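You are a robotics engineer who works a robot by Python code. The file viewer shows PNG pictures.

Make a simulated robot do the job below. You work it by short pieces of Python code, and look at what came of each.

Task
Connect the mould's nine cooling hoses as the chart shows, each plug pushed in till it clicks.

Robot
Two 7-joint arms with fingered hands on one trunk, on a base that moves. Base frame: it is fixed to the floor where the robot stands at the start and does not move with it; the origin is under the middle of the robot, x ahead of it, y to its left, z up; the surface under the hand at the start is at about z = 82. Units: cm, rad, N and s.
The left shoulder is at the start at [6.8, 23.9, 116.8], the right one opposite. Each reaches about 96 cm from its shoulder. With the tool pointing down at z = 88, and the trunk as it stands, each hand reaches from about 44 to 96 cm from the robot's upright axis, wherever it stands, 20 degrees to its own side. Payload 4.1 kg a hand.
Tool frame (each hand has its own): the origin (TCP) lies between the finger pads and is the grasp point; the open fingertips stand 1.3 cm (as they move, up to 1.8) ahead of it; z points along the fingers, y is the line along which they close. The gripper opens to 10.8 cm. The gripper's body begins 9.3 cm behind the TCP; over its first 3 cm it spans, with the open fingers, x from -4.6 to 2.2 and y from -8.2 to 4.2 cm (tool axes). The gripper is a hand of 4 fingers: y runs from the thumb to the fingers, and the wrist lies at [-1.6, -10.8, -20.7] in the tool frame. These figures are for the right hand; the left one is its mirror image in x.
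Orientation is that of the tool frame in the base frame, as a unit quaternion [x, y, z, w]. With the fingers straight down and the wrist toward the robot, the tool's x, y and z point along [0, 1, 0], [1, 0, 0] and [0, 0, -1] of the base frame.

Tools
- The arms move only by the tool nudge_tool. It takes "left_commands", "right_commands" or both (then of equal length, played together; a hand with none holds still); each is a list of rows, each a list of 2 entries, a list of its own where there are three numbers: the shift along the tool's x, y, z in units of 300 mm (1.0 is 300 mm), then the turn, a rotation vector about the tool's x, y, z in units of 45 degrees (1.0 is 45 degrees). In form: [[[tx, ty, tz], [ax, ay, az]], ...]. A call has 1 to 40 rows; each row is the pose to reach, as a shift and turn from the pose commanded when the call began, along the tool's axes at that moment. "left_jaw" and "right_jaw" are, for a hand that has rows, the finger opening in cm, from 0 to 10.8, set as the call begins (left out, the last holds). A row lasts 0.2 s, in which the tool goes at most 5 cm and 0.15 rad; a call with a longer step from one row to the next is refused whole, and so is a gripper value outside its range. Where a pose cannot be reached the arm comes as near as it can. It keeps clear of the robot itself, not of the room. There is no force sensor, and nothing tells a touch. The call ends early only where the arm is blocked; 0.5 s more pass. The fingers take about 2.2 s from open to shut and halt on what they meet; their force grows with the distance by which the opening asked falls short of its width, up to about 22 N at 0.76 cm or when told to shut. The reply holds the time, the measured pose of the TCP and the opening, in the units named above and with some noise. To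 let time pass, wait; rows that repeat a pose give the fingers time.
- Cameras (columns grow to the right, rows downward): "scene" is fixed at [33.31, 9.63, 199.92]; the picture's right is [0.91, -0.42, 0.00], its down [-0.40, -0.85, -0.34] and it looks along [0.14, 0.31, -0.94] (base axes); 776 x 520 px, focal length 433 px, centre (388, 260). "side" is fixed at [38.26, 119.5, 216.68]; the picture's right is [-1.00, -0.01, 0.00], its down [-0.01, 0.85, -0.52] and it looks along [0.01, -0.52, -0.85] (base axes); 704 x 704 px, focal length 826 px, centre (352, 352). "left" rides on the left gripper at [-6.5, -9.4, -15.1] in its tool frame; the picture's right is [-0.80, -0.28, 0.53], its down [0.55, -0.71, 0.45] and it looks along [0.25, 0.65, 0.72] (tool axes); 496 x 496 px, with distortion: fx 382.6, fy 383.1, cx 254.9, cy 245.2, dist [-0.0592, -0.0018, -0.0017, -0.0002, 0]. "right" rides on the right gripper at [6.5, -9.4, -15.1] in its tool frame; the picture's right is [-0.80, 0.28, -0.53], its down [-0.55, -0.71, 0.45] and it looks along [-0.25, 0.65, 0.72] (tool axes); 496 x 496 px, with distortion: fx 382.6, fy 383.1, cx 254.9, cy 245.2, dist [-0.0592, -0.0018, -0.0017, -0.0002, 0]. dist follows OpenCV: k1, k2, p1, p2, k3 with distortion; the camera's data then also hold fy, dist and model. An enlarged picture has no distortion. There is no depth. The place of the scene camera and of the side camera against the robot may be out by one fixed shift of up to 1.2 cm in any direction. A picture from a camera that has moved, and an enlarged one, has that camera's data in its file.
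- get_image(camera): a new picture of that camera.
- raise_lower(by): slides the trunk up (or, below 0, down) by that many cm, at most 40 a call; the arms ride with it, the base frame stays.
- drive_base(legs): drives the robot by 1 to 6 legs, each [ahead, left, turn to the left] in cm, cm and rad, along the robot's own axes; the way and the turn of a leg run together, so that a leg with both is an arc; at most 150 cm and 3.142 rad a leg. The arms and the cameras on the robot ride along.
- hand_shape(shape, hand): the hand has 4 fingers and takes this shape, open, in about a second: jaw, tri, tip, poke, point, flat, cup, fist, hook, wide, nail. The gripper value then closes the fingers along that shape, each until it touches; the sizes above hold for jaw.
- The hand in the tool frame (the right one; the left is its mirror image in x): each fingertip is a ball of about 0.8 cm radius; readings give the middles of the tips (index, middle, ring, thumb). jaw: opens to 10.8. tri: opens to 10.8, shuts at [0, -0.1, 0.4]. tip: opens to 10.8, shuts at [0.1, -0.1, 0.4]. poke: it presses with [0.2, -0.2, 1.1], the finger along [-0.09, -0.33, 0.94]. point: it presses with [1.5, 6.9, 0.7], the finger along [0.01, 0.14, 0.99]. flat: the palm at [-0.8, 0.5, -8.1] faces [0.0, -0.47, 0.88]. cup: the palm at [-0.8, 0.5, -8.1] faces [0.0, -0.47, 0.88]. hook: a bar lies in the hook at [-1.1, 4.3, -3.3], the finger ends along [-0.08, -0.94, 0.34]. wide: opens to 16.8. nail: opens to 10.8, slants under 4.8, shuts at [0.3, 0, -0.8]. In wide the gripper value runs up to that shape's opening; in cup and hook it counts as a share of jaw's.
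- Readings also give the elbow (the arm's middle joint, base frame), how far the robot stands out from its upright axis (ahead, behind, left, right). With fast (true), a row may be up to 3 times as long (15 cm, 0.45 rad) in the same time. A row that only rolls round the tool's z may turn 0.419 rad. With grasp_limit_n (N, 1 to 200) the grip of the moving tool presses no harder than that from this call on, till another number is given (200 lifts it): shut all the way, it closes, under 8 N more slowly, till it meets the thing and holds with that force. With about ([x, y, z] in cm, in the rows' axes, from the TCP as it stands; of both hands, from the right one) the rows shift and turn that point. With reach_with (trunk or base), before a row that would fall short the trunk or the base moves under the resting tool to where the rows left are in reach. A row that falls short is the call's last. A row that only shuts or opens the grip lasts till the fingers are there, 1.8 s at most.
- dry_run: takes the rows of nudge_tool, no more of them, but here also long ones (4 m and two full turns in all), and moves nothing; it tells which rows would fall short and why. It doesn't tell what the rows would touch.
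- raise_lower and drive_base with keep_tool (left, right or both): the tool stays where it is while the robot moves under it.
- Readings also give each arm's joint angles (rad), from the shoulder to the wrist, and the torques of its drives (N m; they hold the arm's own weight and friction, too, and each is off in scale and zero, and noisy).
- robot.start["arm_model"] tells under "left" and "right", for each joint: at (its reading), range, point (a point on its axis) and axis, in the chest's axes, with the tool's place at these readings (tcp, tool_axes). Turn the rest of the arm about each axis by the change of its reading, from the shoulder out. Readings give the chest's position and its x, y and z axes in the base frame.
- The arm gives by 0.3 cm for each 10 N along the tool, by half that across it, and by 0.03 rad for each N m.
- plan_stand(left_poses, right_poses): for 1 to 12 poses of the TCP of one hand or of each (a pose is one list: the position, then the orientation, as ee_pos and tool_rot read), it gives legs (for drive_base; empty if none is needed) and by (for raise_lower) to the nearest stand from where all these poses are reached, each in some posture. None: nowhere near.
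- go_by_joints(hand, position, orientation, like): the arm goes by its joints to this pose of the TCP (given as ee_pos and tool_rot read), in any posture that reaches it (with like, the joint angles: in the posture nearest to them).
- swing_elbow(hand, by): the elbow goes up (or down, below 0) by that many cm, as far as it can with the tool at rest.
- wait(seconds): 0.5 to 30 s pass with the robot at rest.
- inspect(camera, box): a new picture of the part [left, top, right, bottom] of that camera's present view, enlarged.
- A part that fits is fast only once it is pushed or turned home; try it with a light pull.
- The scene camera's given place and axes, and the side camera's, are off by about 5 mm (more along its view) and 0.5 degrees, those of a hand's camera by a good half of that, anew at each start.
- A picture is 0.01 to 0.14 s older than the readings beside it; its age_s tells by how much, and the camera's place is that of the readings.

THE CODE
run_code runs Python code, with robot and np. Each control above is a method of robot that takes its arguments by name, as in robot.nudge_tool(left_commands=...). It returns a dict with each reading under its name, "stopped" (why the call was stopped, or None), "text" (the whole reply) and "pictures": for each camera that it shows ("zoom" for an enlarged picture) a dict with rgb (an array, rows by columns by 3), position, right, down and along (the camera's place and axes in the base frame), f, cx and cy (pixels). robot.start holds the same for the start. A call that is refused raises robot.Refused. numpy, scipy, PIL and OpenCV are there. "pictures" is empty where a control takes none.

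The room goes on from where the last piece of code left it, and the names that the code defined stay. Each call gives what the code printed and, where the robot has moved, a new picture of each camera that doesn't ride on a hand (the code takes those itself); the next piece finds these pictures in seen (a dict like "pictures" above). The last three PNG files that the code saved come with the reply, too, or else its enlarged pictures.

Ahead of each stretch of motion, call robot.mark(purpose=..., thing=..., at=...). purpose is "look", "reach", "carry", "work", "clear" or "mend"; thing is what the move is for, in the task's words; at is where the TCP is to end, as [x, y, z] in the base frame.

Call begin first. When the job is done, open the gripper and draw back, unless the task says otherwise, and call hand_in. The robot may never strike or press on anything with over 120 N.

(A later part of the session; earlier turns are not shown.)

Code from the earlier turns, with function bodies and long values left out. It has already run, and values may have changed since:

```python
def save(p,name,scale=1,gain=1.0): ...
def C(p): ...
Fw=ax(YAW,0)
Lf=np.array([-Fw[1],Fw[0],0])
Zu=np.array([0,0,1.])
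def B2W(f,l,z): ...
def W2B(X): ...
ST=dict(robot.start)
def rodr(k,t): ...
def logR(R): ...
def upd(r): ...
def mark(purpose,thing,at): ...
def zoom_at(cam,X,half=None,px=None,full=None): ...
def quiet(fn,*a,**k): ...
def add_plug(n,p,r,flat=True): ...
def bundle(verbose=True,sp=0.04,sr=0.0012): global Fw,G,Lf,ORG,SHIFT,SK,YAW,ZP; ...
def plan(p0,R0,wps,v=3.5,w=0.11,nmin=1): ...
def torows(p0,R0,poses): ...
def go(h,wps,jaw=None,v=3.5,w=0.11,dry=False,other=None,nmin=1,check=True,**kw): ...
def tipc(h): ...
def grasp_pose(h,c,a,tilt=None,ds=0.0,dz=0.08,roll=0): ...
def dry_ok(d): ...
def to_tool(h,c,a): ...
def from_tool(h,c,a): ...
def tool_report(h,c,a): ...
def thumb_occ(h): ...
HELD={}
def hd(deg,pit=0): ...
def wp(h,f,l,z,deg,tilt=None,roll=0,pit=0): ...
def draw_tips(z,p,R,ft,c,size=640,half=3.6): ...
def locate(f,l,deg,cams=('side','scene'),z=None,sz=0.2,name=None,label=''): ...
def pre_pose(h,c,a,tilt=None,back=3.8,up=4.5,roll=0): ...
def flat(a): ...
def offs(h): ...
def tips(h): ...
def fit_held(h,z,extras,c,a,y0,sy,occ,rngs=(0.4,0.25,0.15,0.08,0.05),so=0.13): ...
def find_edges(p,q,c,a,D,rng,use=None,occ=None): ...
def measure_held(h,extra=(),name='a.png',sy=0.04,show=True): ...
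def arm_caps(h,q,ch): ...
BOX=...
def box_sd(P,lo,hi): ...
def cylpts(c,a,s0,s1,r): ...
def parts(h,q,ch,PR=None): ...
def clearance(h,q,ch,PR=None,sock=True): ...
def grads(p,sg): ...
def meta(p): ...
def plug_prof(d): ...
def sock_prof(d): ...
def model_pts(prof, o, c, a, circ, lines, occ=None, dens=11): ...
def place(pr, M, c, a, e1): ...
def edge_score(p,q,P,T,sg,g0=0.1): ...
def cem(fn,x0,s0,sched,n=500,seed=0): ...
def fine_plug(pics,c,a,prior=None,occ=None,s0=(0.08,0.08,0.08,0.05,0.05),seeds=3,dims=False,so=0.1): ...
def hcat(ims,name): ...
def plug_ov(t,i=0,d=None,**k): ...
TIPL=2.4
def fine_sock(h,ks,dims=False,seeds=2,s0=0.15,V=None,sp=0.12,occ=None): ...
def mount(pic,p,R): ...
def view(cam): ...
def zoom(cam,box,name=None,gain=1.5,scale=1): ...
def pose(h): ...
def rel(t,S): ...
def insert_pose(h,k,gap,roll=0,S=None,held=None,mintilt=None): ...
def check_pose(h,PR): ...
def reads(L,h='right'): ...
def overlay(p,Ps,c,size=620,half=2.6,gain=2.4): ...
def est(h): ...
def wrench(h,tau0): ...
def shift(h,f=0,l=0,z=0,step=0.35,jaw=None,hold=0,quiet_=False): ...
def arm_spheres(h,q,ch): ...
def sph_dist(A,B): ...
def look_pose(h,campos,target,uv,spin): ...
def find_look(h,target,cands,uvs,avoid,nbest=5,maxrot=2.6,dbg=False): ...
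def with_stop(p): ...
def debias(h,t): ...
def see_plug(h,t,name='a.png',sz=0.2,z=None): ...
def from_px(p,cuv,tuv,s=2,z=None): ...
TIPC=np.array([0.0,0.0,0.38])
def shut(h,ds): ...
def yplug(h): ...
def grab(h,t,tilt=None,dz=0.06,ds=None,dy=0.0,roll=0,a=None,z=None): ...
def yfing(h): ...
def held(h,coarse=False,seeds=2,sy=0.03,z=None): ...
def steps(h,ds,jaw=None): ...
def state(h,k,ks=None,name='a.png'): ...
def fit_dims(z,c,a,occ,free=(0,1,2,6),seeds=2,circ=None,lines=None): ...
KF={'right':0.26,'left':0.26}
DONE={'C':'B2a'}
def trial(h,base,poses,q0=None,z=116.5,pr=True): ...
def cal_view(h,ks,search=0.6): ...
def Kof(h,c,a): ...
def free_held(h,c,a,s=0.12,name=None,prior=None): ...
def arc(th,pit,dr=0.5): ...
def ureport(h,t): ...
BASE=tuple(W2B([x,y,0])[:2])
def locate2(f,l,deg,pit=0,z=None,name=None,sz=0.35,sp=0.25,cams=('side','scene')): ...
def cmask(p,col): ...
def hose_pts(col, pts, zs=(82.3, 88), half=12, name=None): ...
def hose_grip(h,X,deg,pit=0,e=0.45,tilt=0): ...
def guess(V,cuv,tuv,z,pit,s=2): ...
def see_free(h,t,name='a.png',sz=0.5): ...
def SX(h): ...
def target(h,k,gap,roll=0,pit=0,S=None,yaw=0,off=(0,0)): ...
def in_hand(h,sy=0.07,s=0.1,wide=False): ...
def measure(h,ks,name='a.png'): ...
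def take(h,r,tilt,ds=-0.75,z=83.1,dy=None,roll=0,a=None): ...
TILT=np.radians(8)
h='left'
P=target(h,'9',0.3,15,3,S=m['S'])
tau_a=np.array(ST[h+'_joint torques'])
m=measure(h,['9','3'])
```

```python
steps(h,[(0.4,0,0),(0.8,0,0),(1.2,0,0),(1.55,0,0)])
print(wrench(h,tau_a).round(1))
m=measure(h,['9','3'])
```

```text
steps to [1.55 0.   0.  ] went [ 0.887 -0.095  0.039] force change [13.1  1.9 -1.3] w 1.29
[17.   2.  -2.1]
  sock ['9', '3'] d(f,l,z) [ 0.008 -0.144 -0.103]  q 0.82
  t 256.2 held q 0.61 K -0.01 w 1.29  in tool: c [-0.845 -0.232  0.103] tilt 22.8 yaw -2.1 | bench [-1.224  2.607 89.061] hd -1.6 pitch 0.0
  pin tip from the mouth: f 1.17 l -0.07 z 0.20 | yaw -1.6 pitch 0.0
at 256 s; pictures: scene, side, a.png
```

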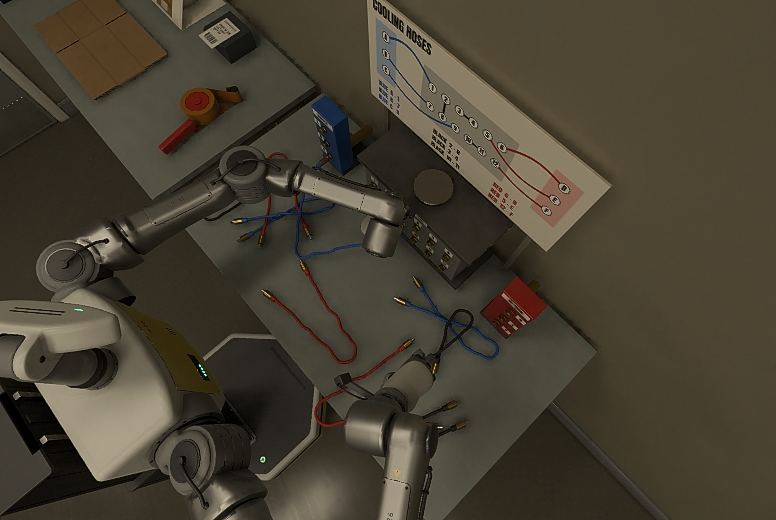

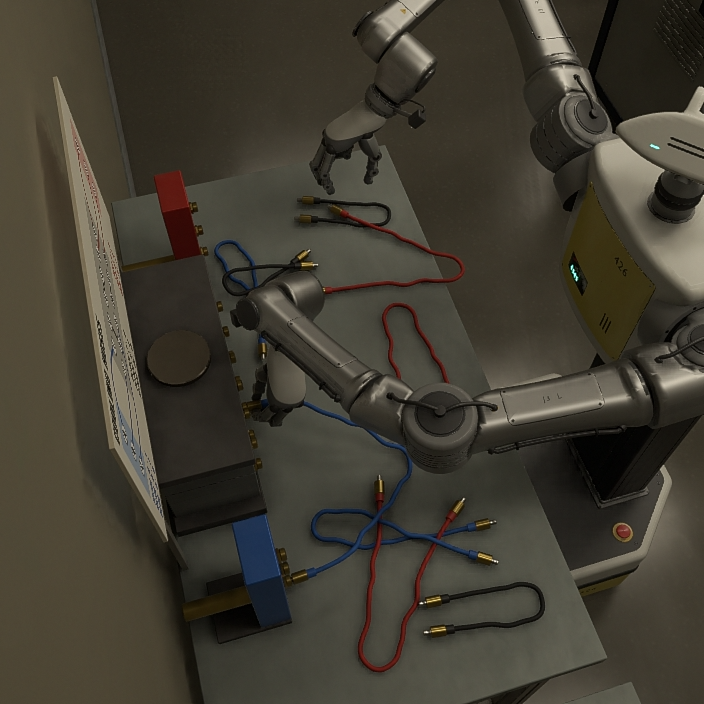

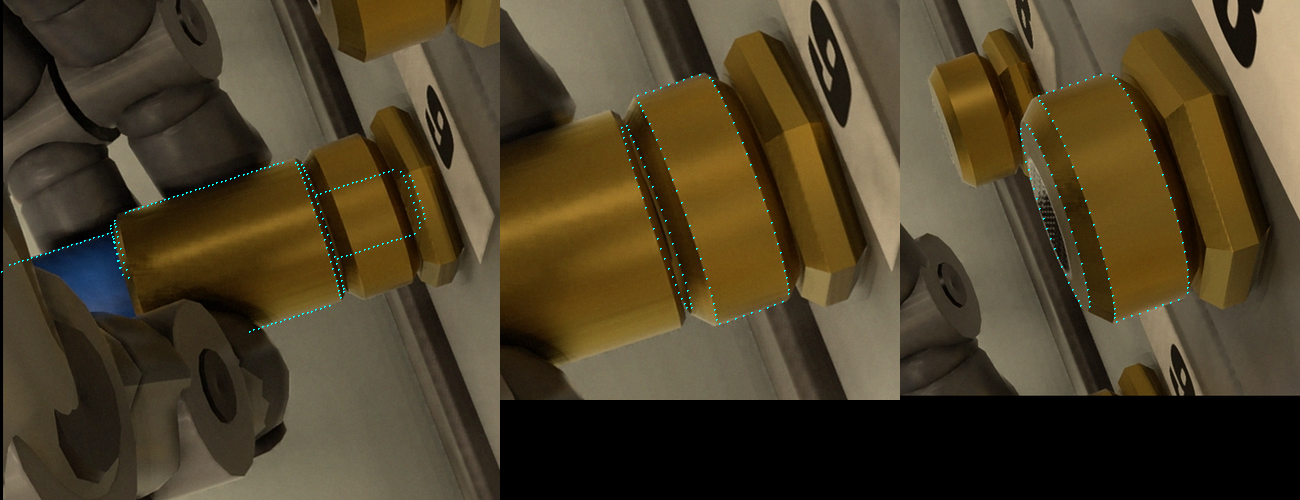

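```python
mark('work','light pull on the blue plug in socket 9',pose(h)[0]-Fw*0.3)
steps(h,[(-0.5,0,0),(-0.95,0,0)])
print(wrench(h,tau_a).round(1))
m=measure(h,['9','3'])
```

```text
steps to [-0.95  0.    0.  ] went [-0.011  0.117  0.004] force change [-20.7   0.4  -0.7] w 1.21
[-3.6  2.2 -2.9]
  sock ['9', '3'] d(f,l,z) [-0.012 -0.082 -0.028]  q 0.82
  t 257.1 held q 0.65 K -0.01 w 1.21  in tool: c [-0.923 -0.271  0.056] tilt 22.6 yaw -3.3 | bench [-1.255  2.667 89.208] hd -2.4 pitch 1.0
  pin tip from the mouth: f 1.15 l -0.11 z 0.31 | yaw -2.4 pitch 1.0
at 257 s; pictures: scene, side, a.png
```

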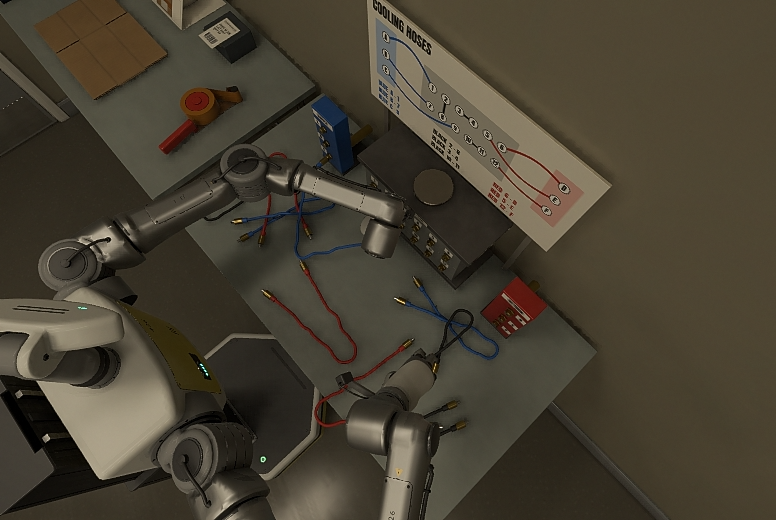

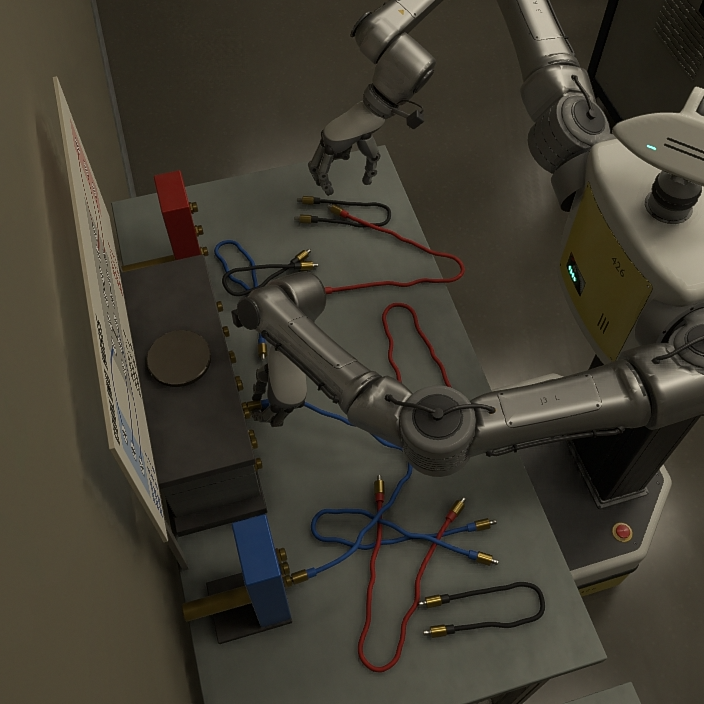

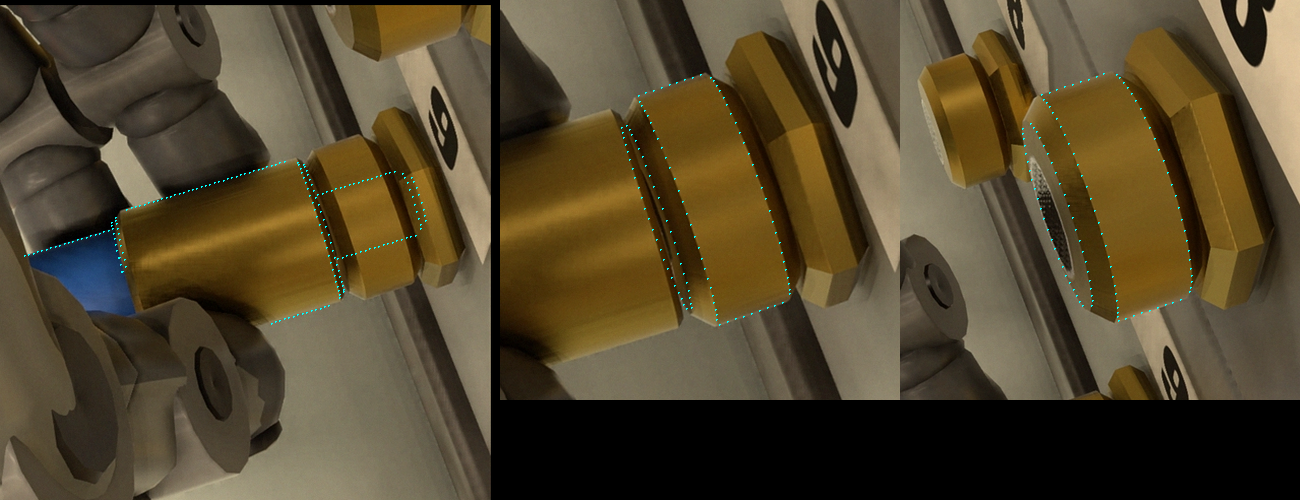

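```python
DONE['9']='B2b'
a=zoom_at('scene',B2W(-10,-26,83),half=20);b=zoom_at('side',B2W(-10,-26,83),half=20)
from PIL import Image
Image.fromarray(a['rgb']).resize((900,900),Image.LANCZOS).save('a.png');Image.fromarray(b['rgb']).resize((900,900),Image.LANCZOS).save('b.png')
```

```text
at 257 s; pictures: a.png, b.png
```

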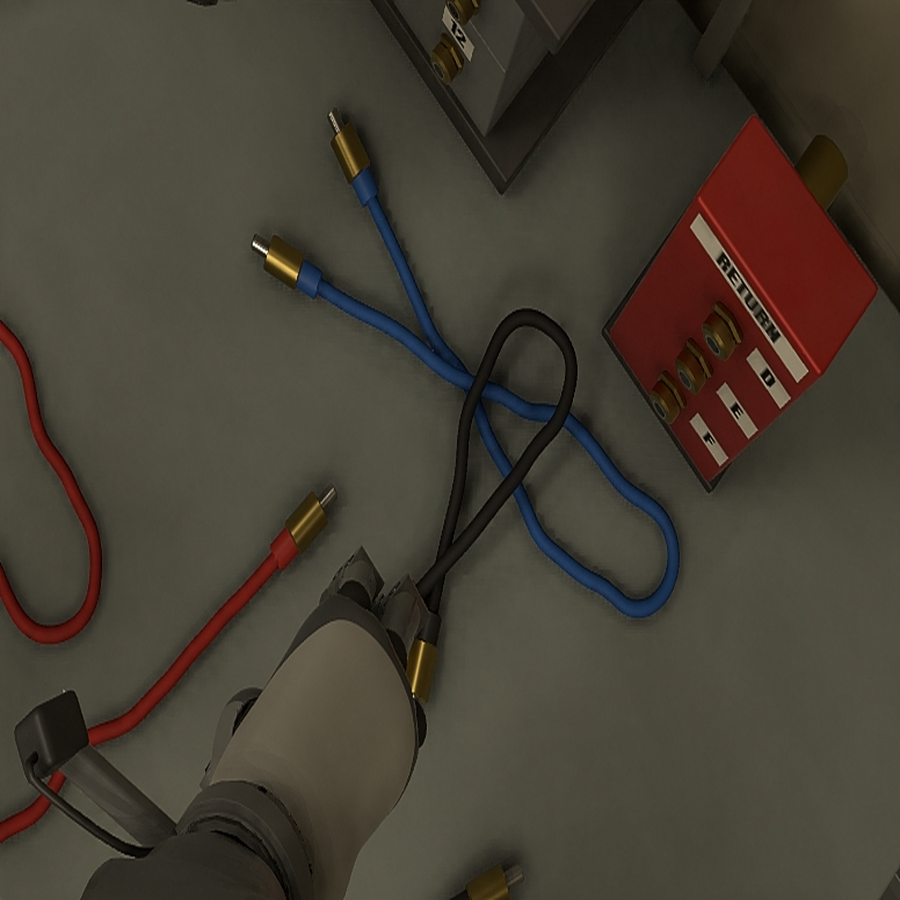

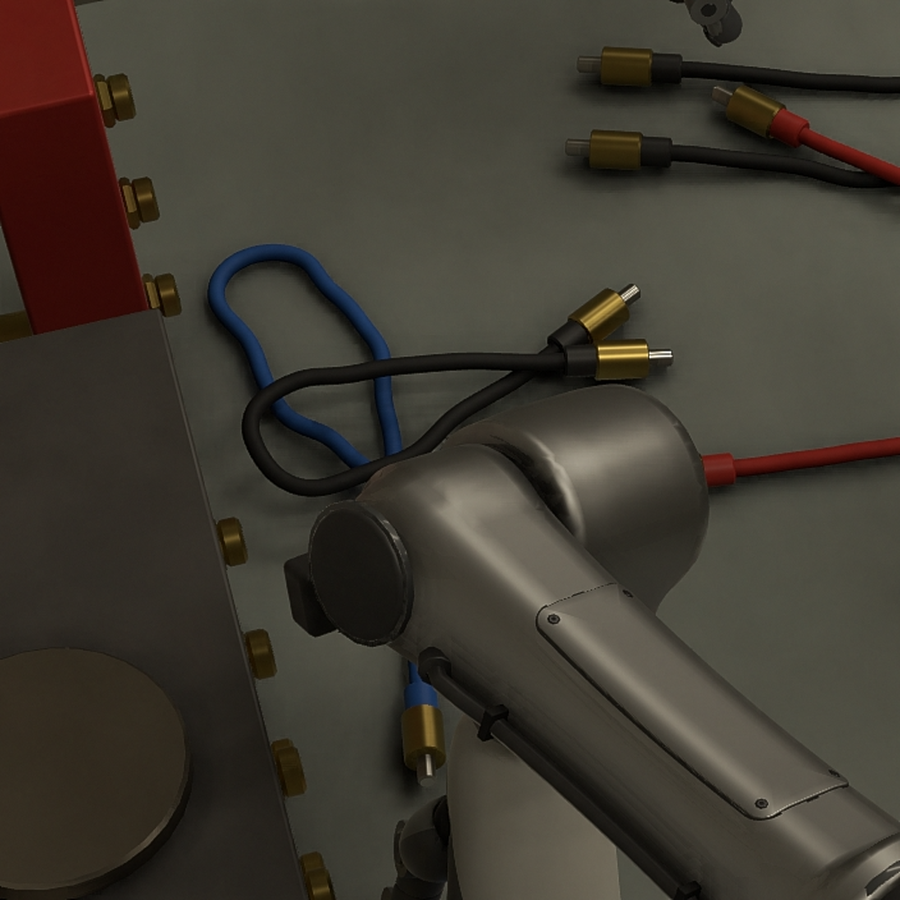

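```python
tp=locate2(-5.3,-12.2,83,name='a.png')
tq=locate2(-12.3,-12.2,116)
print(BASE,KF,TILT,TIPC)
h='right'
HELD[h]=(np.array([0.75,0,0.3]),np.array([np.cos(np.radians(6)),0,np.sin(np.radians(6))]))
ps=[pre_pose(h,tp['c'],flat(tp['a']),back=2.8,up=4.2),grasp_pose(h,tp['c'],flat(tp['a']),ds=-0.75),wp(h,-8,-8,90,75,tilt=8,pit=15),wp(h,-10,5,94,40,tilt=8,pit=15),target(h,'7',2.5,10,10),target(h,'7',0.3,10,6),target(h,'7',-1.2,10,0)]
for b in [(-71.2,7.5),(-71.2,15)]:
    print(b);trial(h,b,ps)
```

```text
[ -5.423 -11.577  82.991] hd 80.3 pitch 5.0 inl 129 [89, 88]
[-12.374 -12.259  83.023] hd 115.4 pitch 10.2 inl 66 [16, 94]
(np.float64(-71.22742255126077), np.float64(7.518126012055597)) {'right': 0.26, 'left': 0.01} 0.13962634015954636 [0.   0.   0.38]
(-71.2, 7.5)
  [ -5.9 -14.4  87.6] err 0.000 mg 0.70 worst 0.000 0.23 [ 1.4  1.1 -1.5  1.8 -2.2  0.9 -1.7] elbow [-34. -42. 121.] hand:s6 1.7
  [ -5.6 -12.4  83.4] err 0.000 mg 0.61 worst 0.000 0.61 [ 1.3  1.  -1.5  1.7 -2.3  0.9 -1.7] elbow [-33. -41. 118.] hand:s12 0.7
  [-8. -8. 90.] err 0.000 mg 0.59 worst 0.000 0.59 [ 1.3  1.1 -1.4  1.9 -2.3  0.9 -1.4] elbow [-35. -43. 119.] 
  [-10.   5.  94.] err 0.000 mg 0.52 worst 0.000 0.52 [ 1.8  0.6 -1.7  1.8 -2.1  1.5 -0.5] elbow [-26. -22. 128.] 
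  [-5.7 13.7 88.6] err 0.000 mg 0.50 worst 0.000 0.50 [ 1.8  0.2 -1.8  1.  -1.6  1.5 -0.3] elbow [-25.  -7. 123.] cam:plate 3.8
  [-3.5 13.7 88.8] err 0.000 mg 0.48 worst 0.000 0.48 [ 1.8  0.1 -1.8  0.8 -1.5  1.5 -0.5] elbow [-26.  -6. 122.] cam:plate 1.5 hand:s8 2.2
  [-2.  13.7 89.2] err 0.000 mg 0.40 worst 0.000 0.40 [ 1.7  0.1 -1.8  0.6 -1.4  1.6 -0.7] elbow [-26.  -4. 120.] j7:plate 2.3 cam:plate 1.1 hand:s2 0.2
(-71.2, 15)
  [ -5.9 -14.4  87.6] err 0.000 mg 0.78 worst 0.000 0.24 [ 1.3  1.3 -1.5  1.7 -2.1  0.8 -1.9] elbow [-39. -39. 122.] hand:s6 1.7
  [ -5.6 -12.4  83.4] err 0.000 mg 0.67 worst 0.000 0.67 [ 1.3  1.2 -1.5  1.7 -2.2  0.8 -1.8] elbow [-37. -37. 118.] hand:s12 0.7
  [-8. -8. 90.] err 0.000 mg 0.63 worst 0.000 0.63 [ 1.2  1.3 -1.3  1.9 -2.2  0.8 -1.6] elbow [-40. -40. 119.] 
  [-10.   5.  94.] err 0.000 mg 0.49 worst 0.000 0.49 [ 1.6  0.8 -1.6  1.9 -2.2  1.5 -0.6] elbow [-28. -23. 125.] 
  [-5.7 13.7 88.6] err 0.000 mg 0.53 worst 0.000 0.50 [ 1.7  0.4 -1.8  1.2 -1.6  1.5 -0.3] elbow [-25.  -6. 125.] cam:plate 3.7
  [-3.5 13.7 88.8] err 0.000 mg 0.53 worst 0.000 0.53 [ 1.7  0.3 -1.8  1.1 -1.5  1.5 -0.5] elbow [-25.  -5. 124.] cam:plate 1.5 hand:s8 2.2
  [-2.  13.7 89.2] err 0.000 mg 0.47 worst 0.000 0.47 [ 1.7  0.3 -1.8  0.9 -1.5  1.5 -0.6] elbow [-24.  -4. 123.] j7:plate 2.3 cam:plate 1.1 hand:s2 0.2
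at 257 s; pictures: a.png
```

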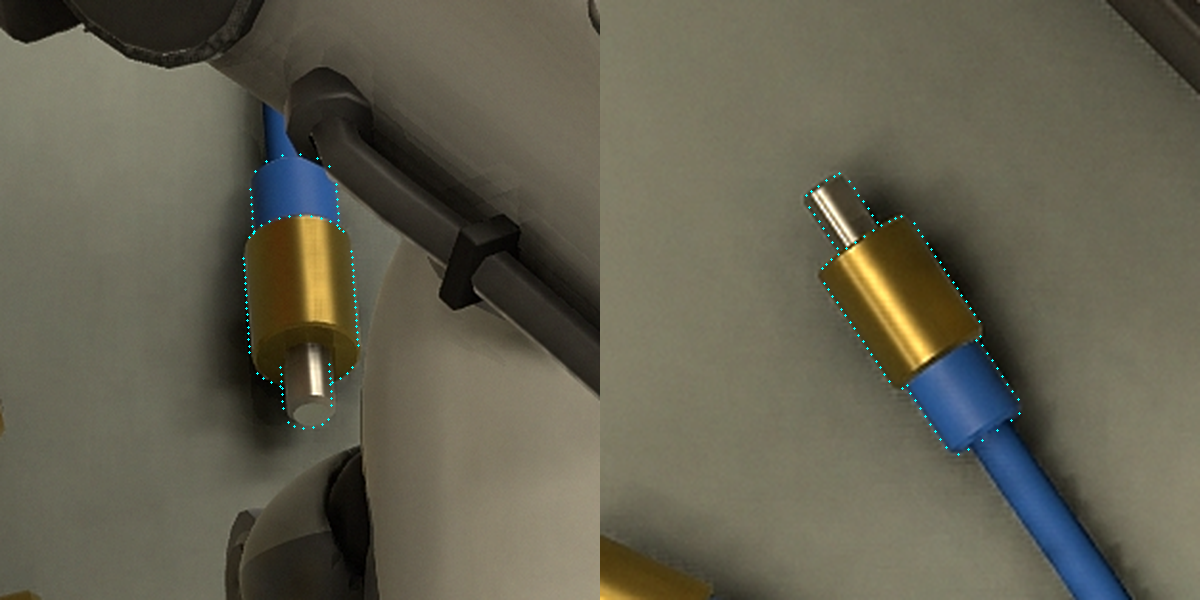

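```python
print(BOX)
a=zoom_at('side',pose('right')[0]+Zu*7,half=12);b=zoom_at('side',pose('left')[0]+Zu*7,half=12)
hcat([Image.fromarray(np.clip(x['rgb']*1.6,0,255).astype(np.uint8)) for x in (a,b)],'a.png')
```

```text
{'mould': ([1.5, -18.2, 82], [17, 18.2, 102]), 'plate': ([1.0, -20.3, 102], [17, 20.3, 104.1]), 'foot': ([1.0, -20.3, 82], [17, 20.3, 84]), 'ring': ([4, -5.2, 104], [14.5, 5.2, 105.5]), 'supply': ([1.5, 29.5, 82], [6.5, 38.6, 106.5]), 'return': ([1.5, -38.6, 82], [6.5, -29.5, 106.5]), 'chart': ([15, -31, 106], [17, 31, 139]), 'bench': ([-44.5, -58, 78], [20, 58, 82]), 'bench2': ([-46, 60, 70], [22, 170, 86]), 'things2': ([-36, 66, 86], [15, 110, 98])}
at 257 s; pictures: a.png
```

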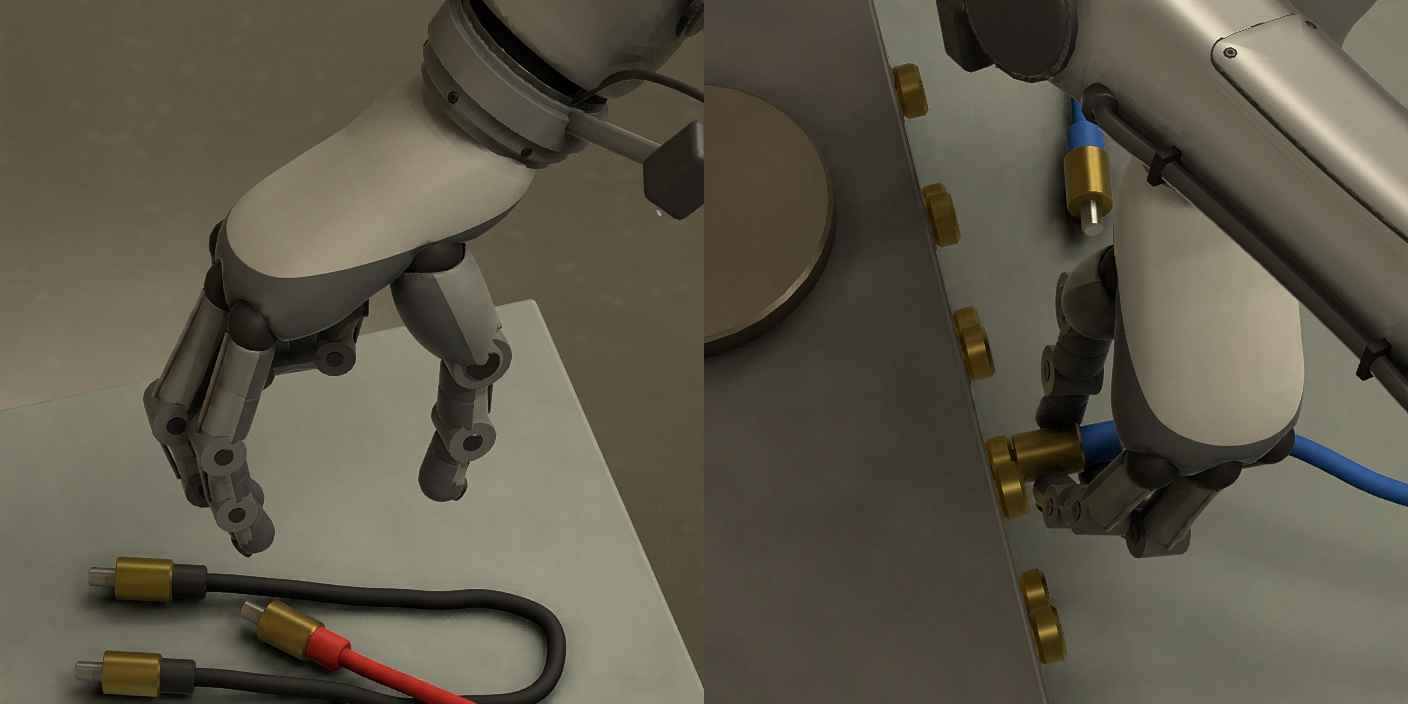

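```python
def go2(mv,v=3.5,w=0.11,check=True,dry=False,nmin=1,**kw):
    # mv: {hand:(waypoints,jaw,rows held first)}
    pl={k:plan(*pose(k),m[0],v,w,nmin) for k,m in mv.items()};n=max(pl[k][0]+mv[k][2] for k in mv);ref={k:pose(k) for k in mv}
    ps={k:[ref[k]]*mv[k][2]+pl[k][1](n-mv[k][2]) for k in mv}
    if check or dry:
        idx=np.unique(np.linspace(0,n-1,min(n,40)).round().astype(int))
        d=robot.dry_run(**{k+'_commands':torows(*ref[k],[ps[k][i] for i in idx]) for k in mv})
        if dry: print(n,'rows:',d['text']);return ps
        if not dry_ok(d): print('NOT MOVED',d['text']);raise RuntimeError('dry run')
    for i in range(0,n,40):
        a={k+'_commands':torows(*ref[k],ps[k][i:i+40]) for k in mv}
        for k,m in mv.items():
            if m[1] is not None: a[k+'_jaw']=float(m[1])
        r=upd(robot.nudge_tool(**a,**kw));ref={k:ps[k][min(i+39,n-1)] for k in mv}
        if r.get('stopped'): break
    for k in mv:
        p,R=pose(k);pt,Rt=ps[k][-1]
        print(f'{k} n={n} at',W2B(p),'err',W2B(p)-W2B(pt),'rot',logR(R@Rt.T),'w',ST[k+'_gripper_width'])
    return r
p,R=pose('left')
L=[(p-R[:,2]*4.5,R),wp('left',-14,10,102,-15,tilt=15,roll=8),wp('left',-26,36,106,-80,tilt=8)]
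a=flat(tp['a']);PP=pre_pose('right',tp['c'],a,back=2.8,up=4.2)
Rr=[(PP[0]-Fw*3-a*2+Zu*4,PP[1]),(PP[0]-Fw*0.3,PP[1])]
trial('left',BASE,L);trial('right',BASE,Rr)
mark('reach','blue hose plug (left hand clears socket 9)',PP[0])
go2({'left':(L,3.2,2),'right':(Rr,2.8,5)})
h='right';r=see_free(h,tp)
print(ST['right_fingertips'])
```

```text
[-3.9  3.9 92.8] err 0.000 mg 0.56 worst 0.000 0.34 [ 1.8  0.3 -1.8  1.2 -1.6  1.4 -0.2] elbow [-25.  26. 127.] hand:s2 2.7
  [-14.  10. 102.] err 0.000 mg 0.42 worst 0.000 0.42 [ 2.2  0.4 -2.   1.6 -1.5  1.6 -0.3] elbow [-30.  25. 139.] 
  [-26.  36. 106.] err 0.000 mg 0.16 worst 0.001 0.14 [ 1.9  1.8 -1.7  2.4 -1.8  1.1 -1.8] elbow [-56.  66. 133.] 
  [ -9.2 -16.4  91.6] err 0.000 mg 0.62 worst 0.000 0.23 [ 1.4  1.2 -1.5  1.9 -2.1  1.  -1.7] elbow [-38. -45. 124.] 
  [ -6.2 -14.4  87.6] err 0.000 mg 0.69 worst 0.000 0.63 [ 1.4  1.1 -1.5  1.8 -2.2  0.9 -1.7] elbow [-35. -43. 121.] hand:s6 2.0
left n=21 at [-25.881  36.513 106.159] err [0.119 0.513 0.159] rot [-0.003  0.002 -0.006] w 3.38
right n=21 at [ -6.399 -14.412  87.569] err [-0.196 -0.022 -0.078] rot [-0.004  0.002  0.001] w 2.65
  seen q 0.75:  in tool: c [2.172 0.425 4.927] tilt 0.9 yaw -0.9 | bench [ -5.521 -11.702  82.979] hd 81.2 pitch 6.8
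[[0.9, 2.04, 0.46], [-0.87, 2.1, 0.38], [-2.69, -0.85, -5.99], [-0.07, -2.32, 0.31]]
at 263 s; pictures: scene, side, a.png
```

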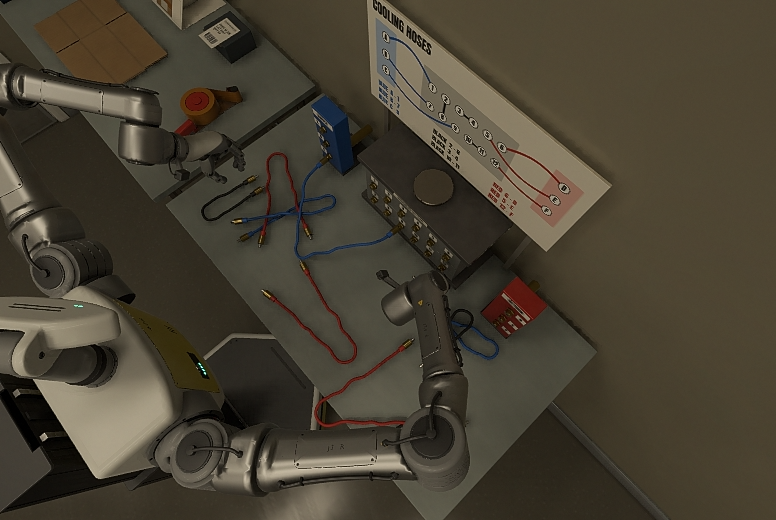

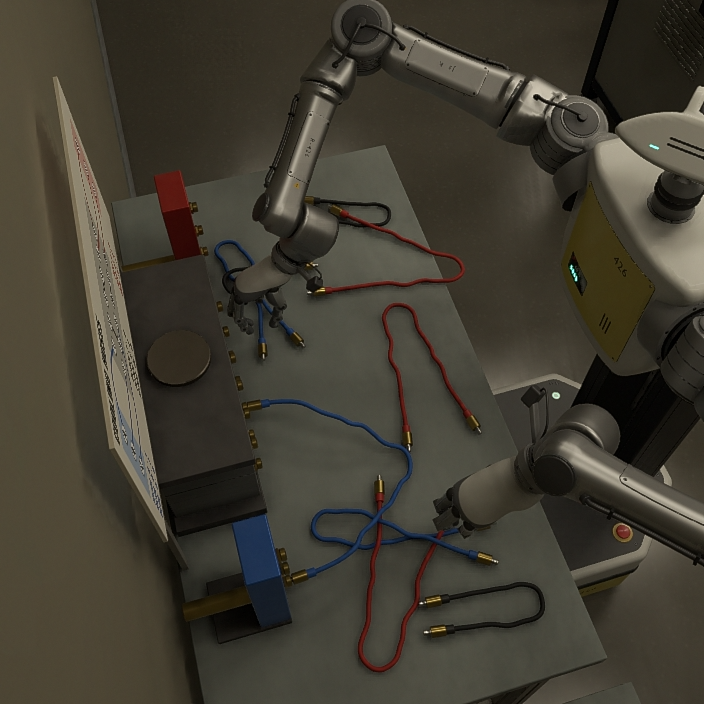

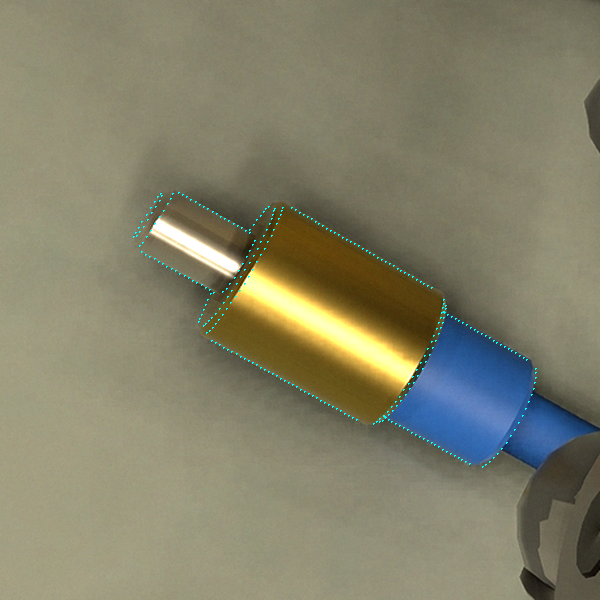

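```python
mark('reach','blue hose plug',r['c'])
t=take(h,r,9)
f1=free_held(h,t['c'],t['a'])
hcat([t['ov'],f1['ov']],'a.png')
```

```text
right n=5 at [ -5.485 -12.451  83.26 ] err [0.258 0.035 0.16 ] rot [-0.006 -0.005  0.001] w 2.68
  shut: force [-1.9 -1.  -2.9] [[1.02, 1.33, 0.47], [-1.03, 1.35, 0.27], [-2.65, -0.71, -6.57], [-0.02, -1.37, 0.31]]
  t 266.2 held q 0.70 K 0.25 w 1.11  in tool: c [0.68  0.158 0.446] tilt 6.0 yaw 0.4 | bench [ -5.237 -11.483  83.006] hd 80.8 pitch 2.8
  free q 0.73 K 0.23 w 1.11  in tool: c [0.683 0.166 0.449] tilt 5.8 yaw 0.2 | bench [ -5.228 -11.481  83.003] hd 81.1 pitch 2.9
at 266 s; pictures: scene, side, a.png
```

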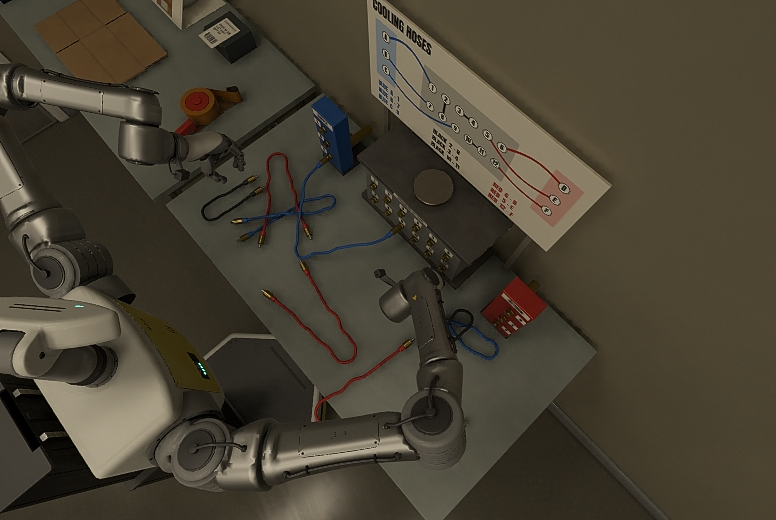

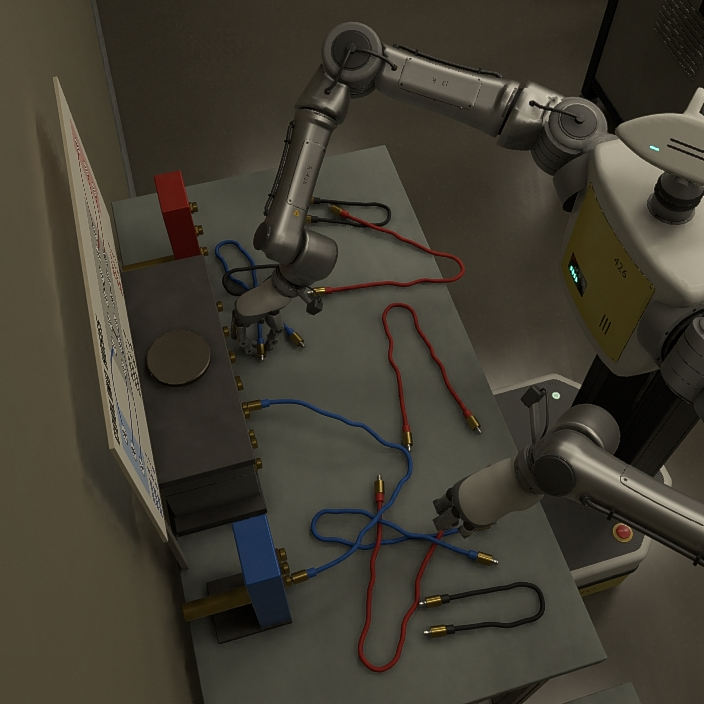

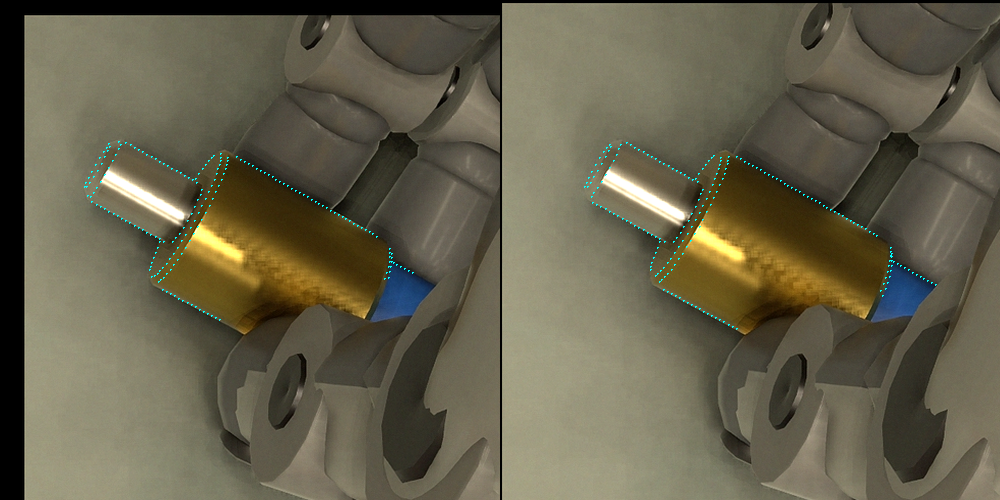

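```python
P=target(h,'7',2.0,10,9)
W=[wp(h,-7,-9,86.5,80,tilt=6,pit=14),wp(h,-11,2,91,55,tilt=6,pit=22,roll=0),wp(h,-9.5,11.5,90,20,tilt=6,pit=16,roll=6),P]
trial(h,BASE,W)
mark('carry','blue hose plug to socket 7',P[0])
go(h,W,v=4.0,w=0.13)
m=measure(h,['7','1'])
```

```text
[-7.  -9.  86.5] err 0.000 mg 0.61 worst 0.000 0.61 [ 1.3  1.1 -1.5  1.8 -2.3  0.8 -1.5] elbow [-34. -42. 119.] hand:s12 2.3
  [-11.   2.  91.] err 0.000 mg 0.46 worst 0.000 0.44 [ 1.5  0.8 -1.5  2.  -2.4  1.4 -0.7] elbow [-28. -32. 121.] 
  [-9.5 11.5 90. ] err 0.000 mg 0.57 worst 0.000 0.51 [ 1.8  0.3 -1.8  1.5 -1.8  1.4 -0.3] elbow [-25. -12. 127.] 
  [-5.1 13.8 88.9] err 0.000 mg 0.50 worst 0.000 0.50 [ 1.8  0.2 -1.8  1.  -1.5  1.5 -0.4] elbow [-25.  -6. 123.] cam:plate 3.3 hand:s8 3.8
right n=15 at [-5.269 13.658 88.733] err [-0.122 -0.19  -0.132] rot [ 0.003  0.008 -0.   ] w 0.99
  sock ['7', '1'] d(f,l,z) [-0.092 -0.    -0.052]  q 0.82
  t 270.4 held q 0.74 K 0.24 w 0.99  in tool: c [0.686 0.192 0.545] tilt 4.9 yaw -1.0 | bench [-4.463 13.558 88.352] hd 1.2 pitch 9.9
  pin tip from the mouth: f -2.01 l -0.16 z -0.15 | yaw 1.2 pitch 9.9
at 271 s; pictures: scene, side, a.png
```

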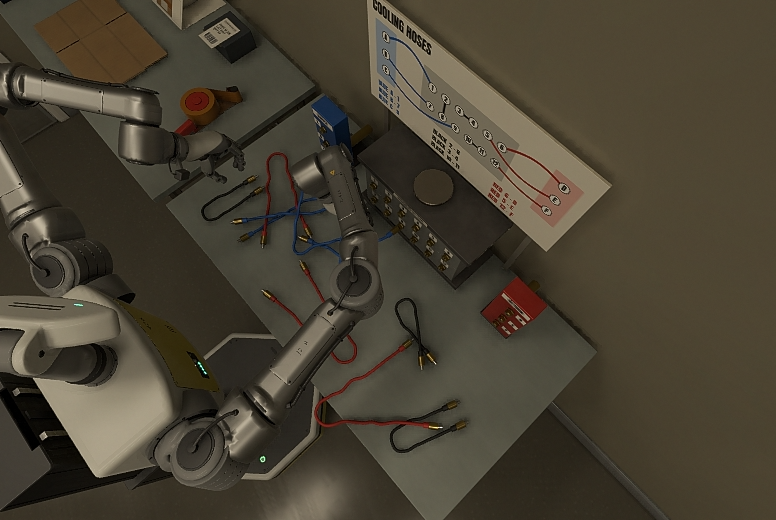

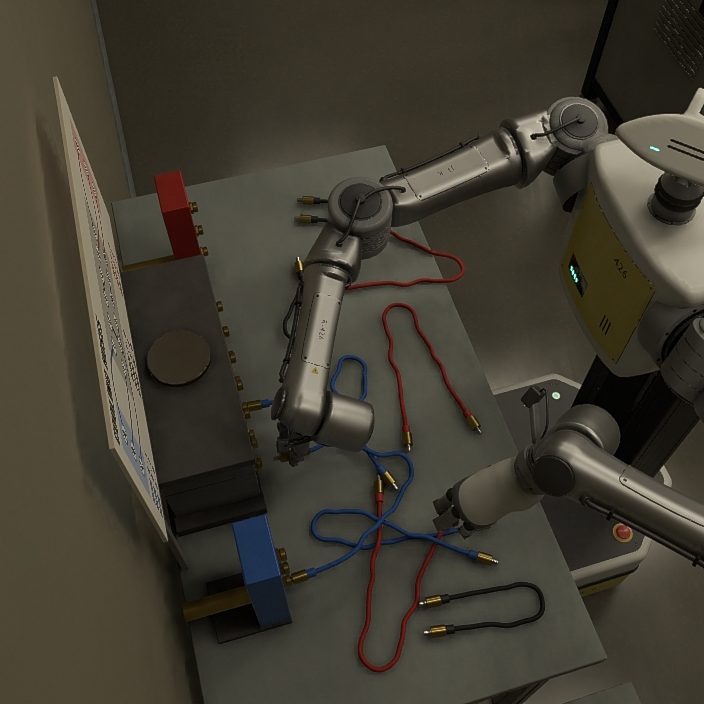

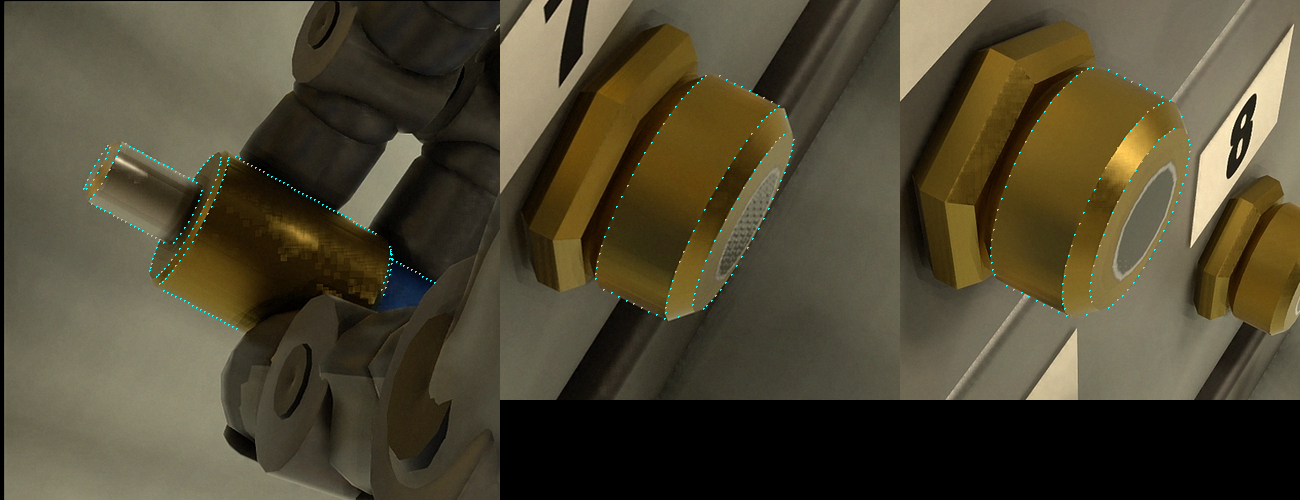

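```python
P=target(h,'7',0.25,10,6,S=m['S'])
go(h,[P],v=3.0,check=False)
m=measure(h,['7','1'])
```

```text
right n=2 at [-3.382 13.86  89.135] err [ 0.124 -0.02   0.039] rot [-0.002 -0.008  0.007] w 0.98
  sock ['7', '1'] d(f,l,z) [-0.073  0.011  0.004]  q 0.85
  t 271.6 held q 0.75 K 0.26 w 0.98  in tool: c [0.68  0.212 0.59 ] tilt 4.5 yaw -1.2 | bench [-2.598 13.734 88.659] hd 0.6 pitch 6.8
  pin tip from the mouth: f -0.14 l -0.02 z -0.02 | yaw 0.6 pitch 6.8
at 272 s; pictures: scene, side, a.png
```

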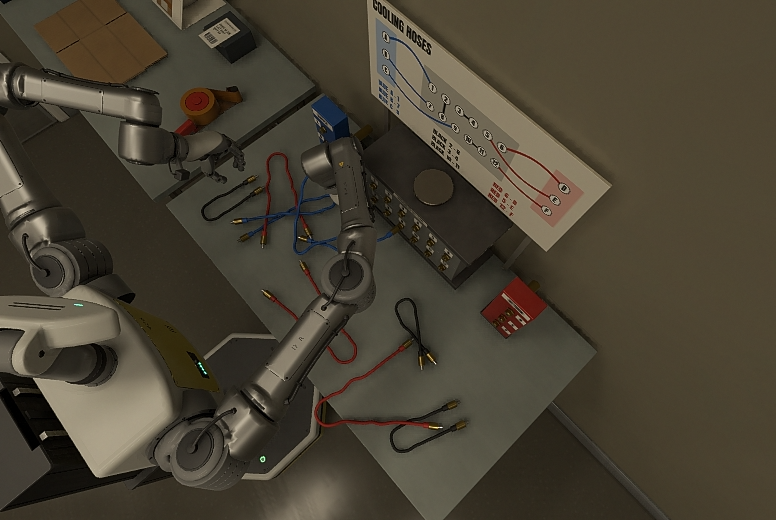

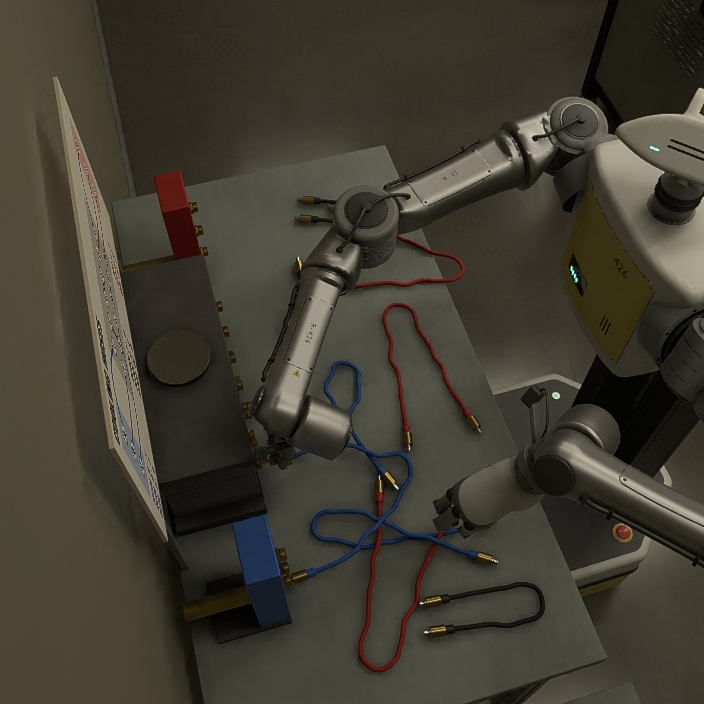

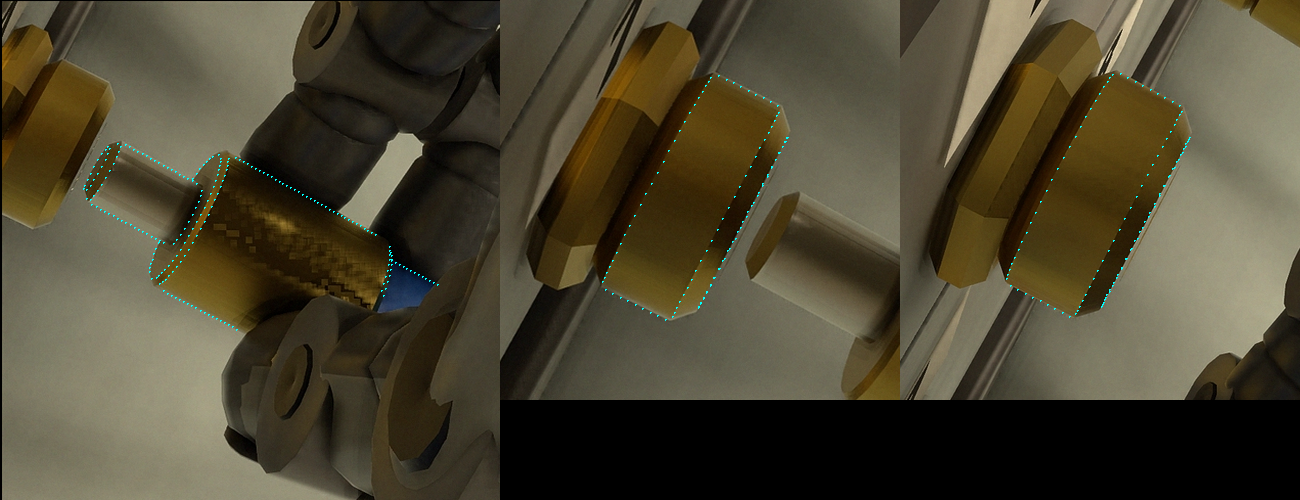

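```python
def feed(h,ds,tip=None):
    # ds: rows of (forward, left, up, nose-down deg, turn left deg), about the pin tip
    p,R=pose(h);e0=est(h);tau0=np.array(ST[h+'_joint torques']);c,a=from_tool(h,*HELD[h]);T=c+a*TIPL;ps=[]
    for d in ds:
        d=list(d)+[0]*(5-len(d));Q=rodr(Zu,np.radians(d[4]))@rodr(Lf,np.radians(d[3]));ps.append((T+Fw*d[0]+Lf*d[1]+Zu*d[2]+Q@(p-T),Q@R))
    upd(robot.nudge_tool(**{h+'_commands':torows(p,R,ps)}));m=est(h)-e0
    print('  feed: asked',W2B(ps[-1][0])-W2B(p),'went',m.mean(0),'force change',wrench(h,tau0).round(1),'w',ST[h+'_gripper_width'])
mark('work','push blue plug into socket 7',pose(h)[0]+Fw*1.4)
tau_a=np.array(ST[h+'_joint torques'])
feed(h,[(0.2,0.02,0.04,0),(0.5,0.02,0.05,1.5),(0.85,0.02,0.06,3.5)])
m=measure(h,['7','1'])
```

```text
feed: asked [0.868 0.02  0.253] went [0.758 0.059 0.176] force change [ 3.6  0.3 -0.8] w 0.98
  sock ['7', '1'] d(f,l,z) [ 0.046  0.136 -0.073]  q 0.12
  t 272.9 held q 0.15 K 0.28 w 0.98  in tool: c [-0.415  0.24  -0.086] tilt -1.2 yaw 0.7 | bench [-3.105 13.656 89.168] hd -2.7 pitch 8.5
  pin tip from the mouth: f -0.78 l -0.36 z 0.63 | yaw -2.7 pitch 8.5
at 273 s; pictures: scene, side, a.png
```

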